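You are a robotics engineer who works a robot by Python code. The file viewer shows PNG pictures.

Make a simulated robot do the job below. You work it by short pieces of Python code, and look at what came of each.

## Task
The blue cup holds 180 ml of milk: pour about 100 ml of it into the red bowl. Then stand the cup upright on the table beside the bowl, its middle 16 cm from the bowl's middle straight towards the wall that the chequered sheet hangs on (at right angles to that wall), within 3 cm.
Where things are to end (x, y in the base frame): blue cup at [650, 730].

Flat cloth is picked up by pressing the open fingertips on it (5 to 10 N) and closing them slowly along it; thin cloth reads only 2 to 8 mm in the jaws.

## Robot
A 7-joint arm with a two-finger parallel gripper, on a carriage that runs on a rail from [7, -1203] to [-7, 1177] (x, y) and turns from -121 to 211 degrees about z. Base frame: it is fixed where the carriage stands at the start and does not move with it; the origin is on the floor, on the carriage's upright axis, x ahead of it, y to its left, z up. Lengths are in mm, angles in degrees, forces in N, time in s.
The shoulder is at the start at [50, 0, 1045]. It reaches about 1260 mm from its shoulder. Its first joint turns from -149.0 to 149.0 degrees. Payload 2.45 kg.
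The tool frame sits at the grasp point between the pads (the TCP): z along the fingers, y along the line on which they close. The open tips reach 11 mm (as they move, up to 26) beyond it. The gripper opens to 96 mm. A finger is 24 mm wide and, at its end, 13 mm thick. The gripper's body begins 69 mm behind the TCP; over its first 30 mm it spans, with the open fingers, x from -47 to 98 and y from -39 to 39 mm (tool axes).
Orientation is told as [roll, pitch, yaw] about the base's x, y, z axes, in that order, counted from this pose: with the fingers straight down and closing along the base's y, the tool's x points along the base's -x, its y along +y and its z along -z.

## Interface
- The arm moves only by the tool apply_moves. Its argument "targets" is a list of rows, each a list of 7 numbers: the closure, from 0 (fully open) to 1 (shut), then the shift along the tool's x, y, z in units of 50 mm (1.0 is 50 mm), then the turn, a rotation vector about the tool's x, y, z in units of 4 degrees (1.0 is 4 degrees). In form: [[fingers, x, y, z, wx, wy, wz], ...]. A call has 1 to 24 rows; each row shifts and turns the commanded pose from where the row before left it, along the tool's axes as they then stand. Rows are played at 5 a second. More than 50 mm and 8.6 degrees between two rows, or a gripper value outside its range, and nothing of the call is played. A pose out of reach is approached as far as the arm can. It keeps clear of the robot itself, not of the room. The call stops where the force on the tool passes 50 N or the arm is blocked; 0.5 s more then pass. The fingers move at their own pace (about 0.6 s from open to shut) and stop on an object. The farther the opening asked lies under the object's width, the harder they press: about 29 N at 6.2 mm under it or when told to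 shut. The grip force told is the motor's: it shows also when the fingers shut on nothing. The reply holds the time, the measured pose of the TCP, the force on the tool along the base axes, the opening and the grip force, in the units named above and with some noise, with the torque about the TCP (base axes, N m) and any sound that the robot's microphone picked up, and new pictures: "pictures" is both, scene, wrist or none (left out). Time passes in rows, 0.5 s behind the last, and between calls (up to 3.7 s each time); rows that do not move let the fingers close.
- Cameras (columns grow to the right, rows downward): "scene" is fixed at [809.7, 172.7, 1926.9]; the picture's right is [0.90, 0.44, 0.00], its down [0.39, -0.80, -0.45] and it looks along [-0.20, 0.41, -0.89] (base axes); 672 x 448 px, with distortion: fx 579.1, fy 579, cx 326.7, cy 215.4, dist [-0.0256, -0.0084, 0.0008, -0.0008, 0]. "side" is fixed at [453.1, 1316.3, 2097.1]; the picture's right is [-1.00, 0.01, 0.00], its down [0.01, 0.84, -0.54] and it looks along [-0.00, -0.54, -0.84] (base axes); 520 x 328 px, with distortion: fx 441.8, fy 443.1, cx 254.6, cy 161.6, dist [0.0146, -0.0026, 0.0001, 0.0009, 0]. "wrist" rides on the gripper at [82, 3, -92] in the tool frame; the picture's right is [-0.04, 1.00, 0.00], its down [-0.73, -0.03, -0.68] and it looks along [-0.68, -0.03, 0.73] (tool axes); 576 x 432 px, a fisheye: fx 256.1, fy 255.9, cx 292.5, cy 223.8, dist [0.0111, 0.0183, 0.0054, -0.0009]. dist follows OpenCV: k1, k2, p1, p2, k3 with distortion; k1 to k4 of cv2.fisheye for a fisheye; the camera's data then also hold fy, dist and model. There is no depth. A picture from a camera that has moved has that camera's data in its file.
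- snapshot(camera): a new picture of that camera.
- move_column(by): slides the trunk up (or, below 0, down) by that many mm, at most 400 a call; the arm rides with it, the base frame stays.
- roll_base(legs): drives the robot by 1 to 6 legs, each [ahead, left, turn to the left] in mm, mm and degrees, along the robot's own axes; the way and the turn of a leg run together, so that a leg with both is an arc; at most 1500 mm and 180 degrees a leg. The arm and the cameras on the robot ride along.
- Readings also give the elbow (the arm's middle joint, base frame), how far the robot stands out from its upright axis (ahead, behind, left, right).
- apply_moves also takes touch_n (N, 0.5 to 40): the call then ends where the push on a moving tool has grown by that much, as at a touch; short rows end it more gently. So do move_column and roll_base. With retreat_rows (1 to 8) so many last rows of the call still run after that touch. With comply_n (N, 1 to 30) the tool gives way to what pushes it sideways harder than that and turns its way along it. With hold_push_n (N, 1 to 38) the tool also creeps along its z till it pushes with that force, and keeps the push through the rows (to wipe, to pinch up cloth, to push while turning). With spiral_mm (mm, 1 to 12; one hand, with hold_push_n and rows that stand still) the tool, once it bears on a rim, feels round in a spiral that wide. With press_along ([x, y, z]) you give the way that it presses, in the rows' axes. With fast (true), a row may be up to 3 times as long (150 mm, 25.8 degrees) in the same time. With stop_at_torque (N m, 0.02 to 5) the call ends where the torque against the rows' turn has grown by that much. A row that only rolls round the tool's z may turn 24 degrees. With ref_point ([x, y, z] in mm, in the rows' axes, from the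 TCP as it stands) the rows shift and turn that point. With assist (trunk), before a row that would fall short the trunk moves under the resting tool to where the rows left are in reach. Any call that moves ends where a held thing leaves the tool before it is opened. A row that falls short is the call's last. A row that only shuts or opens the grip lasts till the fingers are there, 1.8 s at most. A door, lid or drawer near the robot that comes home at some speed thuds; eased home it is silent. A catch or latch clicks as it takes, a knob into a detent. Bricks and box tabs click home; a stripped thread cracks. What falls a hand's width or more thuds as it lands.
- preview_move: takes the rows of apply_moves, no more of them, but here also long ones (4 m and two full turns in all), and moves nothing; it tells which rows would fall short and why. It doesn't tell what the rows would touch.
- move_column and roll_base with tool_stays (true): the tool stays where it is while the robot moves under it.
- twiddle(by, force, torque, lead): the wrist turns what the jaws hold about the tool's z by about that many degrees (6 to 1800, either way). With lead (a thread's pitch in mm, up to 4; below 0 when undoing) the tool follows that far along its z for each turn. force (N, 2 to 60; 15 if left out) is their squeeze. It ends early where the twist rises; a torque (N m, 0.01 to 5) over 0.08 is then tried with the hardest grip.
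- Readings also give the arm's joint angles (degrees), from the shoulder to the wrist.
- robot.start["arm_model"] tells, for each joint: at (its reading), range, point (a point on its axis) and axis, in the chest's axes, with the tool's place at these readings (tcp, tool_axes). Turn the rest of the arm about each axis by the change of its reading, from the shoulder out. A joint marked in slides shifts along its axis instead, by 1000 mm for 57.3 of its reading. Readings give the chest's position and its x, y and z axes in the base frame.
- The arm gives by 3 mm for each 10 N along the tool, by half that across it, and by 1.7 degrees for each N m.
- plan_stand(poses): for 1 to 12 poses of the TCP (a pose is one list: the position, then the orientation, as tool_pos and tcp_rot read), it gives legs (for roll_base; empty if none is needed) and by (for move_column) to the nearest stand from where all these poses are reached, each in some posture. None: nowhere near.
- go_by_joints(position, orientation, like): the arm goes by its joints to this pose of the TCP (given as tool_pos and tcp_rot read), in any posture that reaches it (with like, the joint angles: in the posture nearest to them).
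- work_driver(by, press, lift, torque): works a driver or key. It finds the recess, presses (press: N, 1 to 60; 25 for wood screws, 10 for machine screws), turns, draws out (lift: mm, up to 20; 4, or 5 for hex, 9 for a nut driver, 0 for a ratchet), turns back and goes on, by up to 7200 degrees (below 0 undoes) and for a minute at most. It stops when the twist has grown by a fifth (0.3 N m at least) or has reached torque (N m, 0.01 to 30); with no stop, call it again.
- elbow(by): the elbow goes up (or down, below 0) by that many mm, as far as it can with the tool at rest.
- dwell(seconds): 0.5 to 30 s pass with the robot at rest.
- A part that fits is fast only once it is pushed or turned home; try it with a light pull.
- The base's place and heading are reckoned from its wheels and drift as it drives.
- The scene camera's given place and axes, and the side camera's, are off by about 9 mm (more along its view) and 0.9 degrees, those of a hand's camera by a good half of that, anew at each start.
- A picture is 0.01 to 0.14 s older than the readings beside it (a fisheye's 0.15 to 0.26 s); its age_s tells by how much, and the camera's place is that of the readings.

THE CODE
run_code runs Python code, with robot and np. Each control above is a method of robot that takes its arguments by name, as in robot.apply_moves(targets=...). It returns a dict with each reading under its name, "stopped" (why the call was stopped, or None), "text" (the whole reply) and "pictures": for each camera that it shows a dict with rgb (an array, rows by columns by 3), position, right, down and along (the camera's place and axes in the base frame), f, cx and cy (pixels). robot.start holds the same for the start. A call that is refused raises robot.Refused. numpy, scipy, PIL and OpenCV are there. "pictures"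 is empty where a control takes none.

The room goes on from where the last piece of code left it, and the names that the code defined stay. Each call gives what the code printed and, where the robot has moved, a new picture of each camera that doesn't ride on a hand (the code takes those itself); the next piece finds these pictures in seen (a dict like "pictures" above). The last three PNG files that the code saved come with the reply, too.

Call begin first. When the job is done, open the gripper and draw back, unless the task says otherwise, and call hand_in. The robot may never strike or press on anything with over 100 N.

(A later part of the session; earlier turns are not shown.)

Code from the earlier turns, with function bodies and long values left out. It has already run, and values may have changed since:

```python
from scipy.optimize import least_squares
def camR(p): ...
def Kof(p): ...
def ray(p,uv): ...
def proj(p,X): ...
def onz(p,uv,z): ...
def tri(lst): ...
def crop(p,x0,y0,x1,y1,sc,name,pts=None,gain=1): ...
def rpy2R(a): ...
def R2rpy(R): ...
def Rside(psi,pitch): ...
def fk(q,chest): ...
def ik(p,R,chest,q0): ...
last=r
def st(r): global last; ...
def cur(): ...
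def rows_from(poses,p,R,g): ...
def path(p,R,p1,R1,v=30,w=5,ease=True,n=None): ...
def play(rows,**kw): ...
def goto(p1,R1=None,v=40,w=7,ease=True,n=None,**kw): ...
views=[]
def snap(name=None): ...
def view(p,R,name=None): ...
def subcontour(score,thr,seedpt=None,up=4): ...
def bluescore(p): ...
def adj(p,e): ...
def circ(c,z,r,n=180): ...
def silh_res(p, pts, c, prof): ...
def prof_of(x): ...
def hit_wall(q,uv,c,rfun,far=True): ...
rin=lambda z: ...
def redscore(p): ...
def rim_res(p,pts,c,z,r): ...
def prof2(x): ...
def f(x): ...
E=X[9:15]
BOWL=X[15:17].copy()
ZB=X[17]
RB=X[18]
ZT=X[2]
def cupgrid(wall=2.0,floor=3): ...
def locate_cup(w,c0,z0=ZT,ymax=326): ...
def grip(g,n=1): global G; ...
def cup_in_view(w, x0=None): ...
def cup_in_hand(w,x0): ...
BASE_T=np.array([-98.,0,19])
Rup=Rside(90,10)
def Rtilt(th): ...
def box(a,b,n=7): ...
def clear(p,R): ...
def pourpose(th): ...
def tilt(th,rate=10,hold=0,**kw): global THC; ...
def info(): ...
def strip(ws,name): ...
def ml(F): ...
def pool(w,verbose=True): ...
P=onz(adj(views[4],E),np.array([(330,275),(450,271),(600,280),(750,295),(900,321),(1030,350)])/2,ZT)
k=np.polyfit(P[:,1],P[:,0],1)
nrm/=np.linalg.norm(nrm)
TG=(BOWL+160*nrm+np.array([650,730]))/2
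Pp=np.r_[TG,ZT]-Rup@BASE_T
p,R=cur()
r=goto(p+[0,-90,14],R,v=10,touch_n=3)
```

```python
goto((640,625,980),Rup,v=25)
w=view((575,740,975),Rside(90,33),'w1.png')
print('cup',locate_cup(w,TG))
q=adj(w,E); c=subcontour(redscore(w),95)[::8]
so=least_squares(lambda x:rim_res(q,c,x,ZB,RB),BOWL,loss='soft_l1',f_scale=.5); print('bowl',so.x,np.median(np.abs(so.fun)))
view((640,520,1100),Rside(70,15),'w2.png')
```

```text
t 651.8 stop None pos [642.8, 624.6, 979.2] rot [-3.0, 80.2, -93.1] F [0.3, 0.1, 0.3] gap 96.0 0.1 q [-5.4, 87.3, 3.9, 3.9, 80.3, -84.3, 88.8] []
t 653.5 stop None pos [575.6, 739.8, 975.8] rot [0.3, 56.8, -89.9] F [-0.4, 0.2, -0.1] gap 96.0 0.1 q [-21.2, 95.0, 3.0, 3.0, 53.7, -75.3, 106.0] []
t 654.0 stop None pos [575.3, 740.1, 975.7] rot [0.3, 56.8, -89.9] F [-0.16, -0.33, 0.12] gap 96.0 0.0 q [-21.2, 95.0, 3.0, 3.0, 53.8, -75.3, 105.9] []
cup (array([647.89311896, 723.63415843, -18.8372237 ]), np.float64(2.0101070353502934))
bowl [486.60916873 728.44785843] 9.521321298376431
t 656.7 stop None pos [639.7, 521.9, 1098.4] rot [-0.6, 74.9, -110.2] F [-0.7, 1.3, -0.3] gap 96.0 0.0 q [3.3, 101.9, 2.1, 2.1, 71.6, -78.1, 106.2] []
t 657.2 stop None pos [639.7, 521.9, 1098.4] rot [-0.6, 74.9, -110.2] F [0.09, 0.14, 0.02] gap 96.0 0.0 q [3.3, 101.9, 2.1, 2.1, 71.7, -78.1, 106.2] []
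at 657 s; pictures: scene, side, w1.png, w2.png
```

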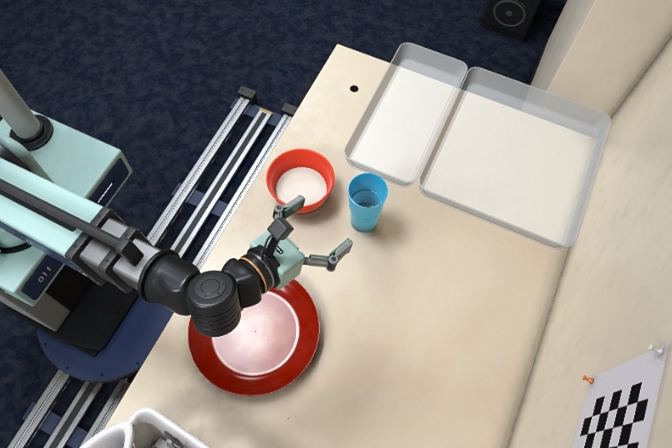

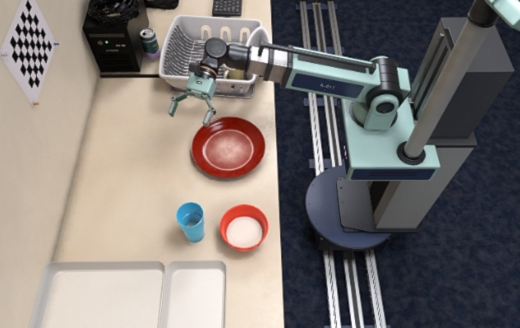

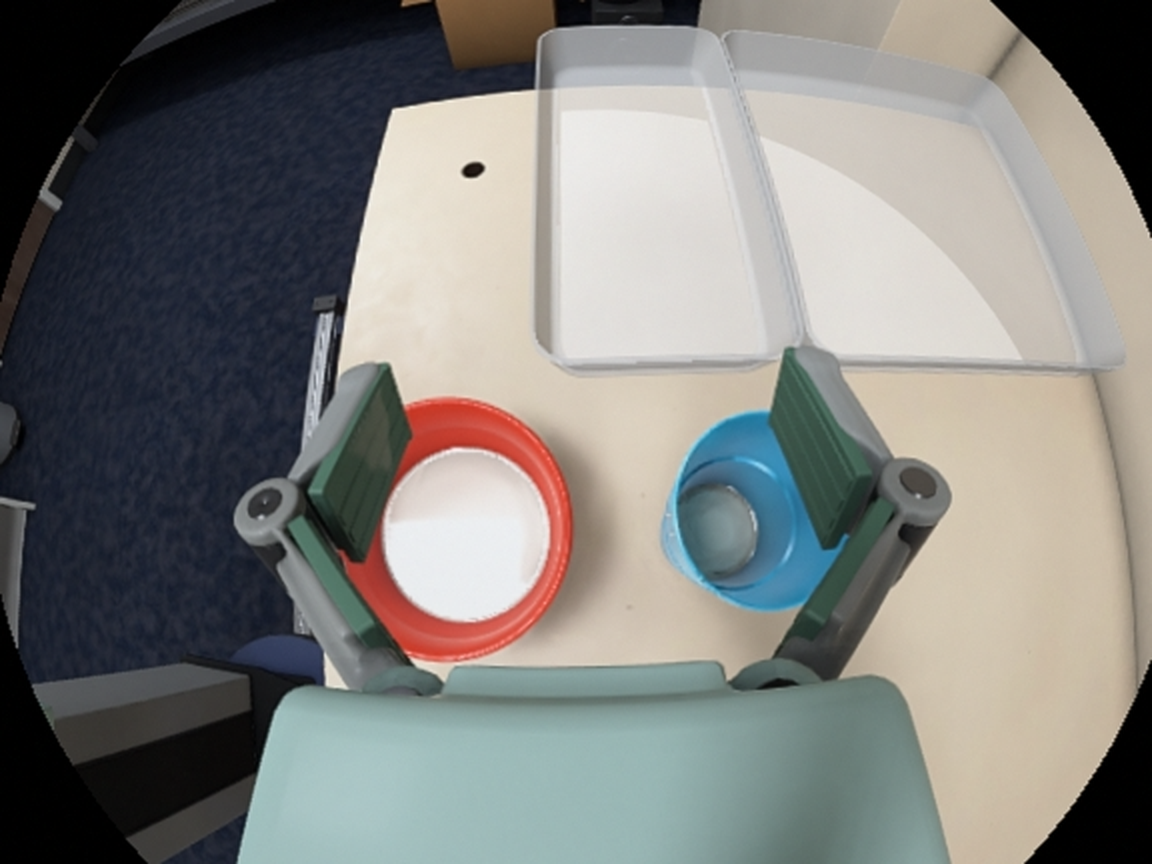

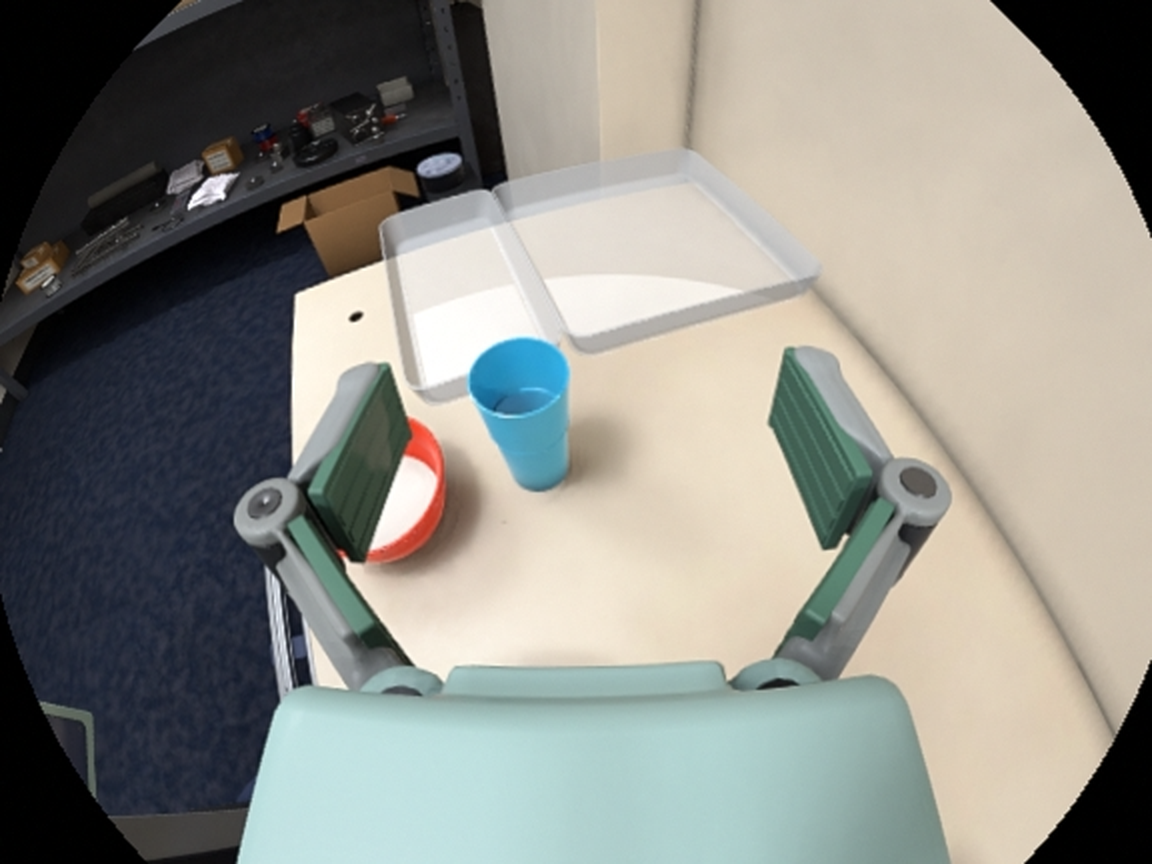

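Request:
hand_in()

```text
Handed in.
```

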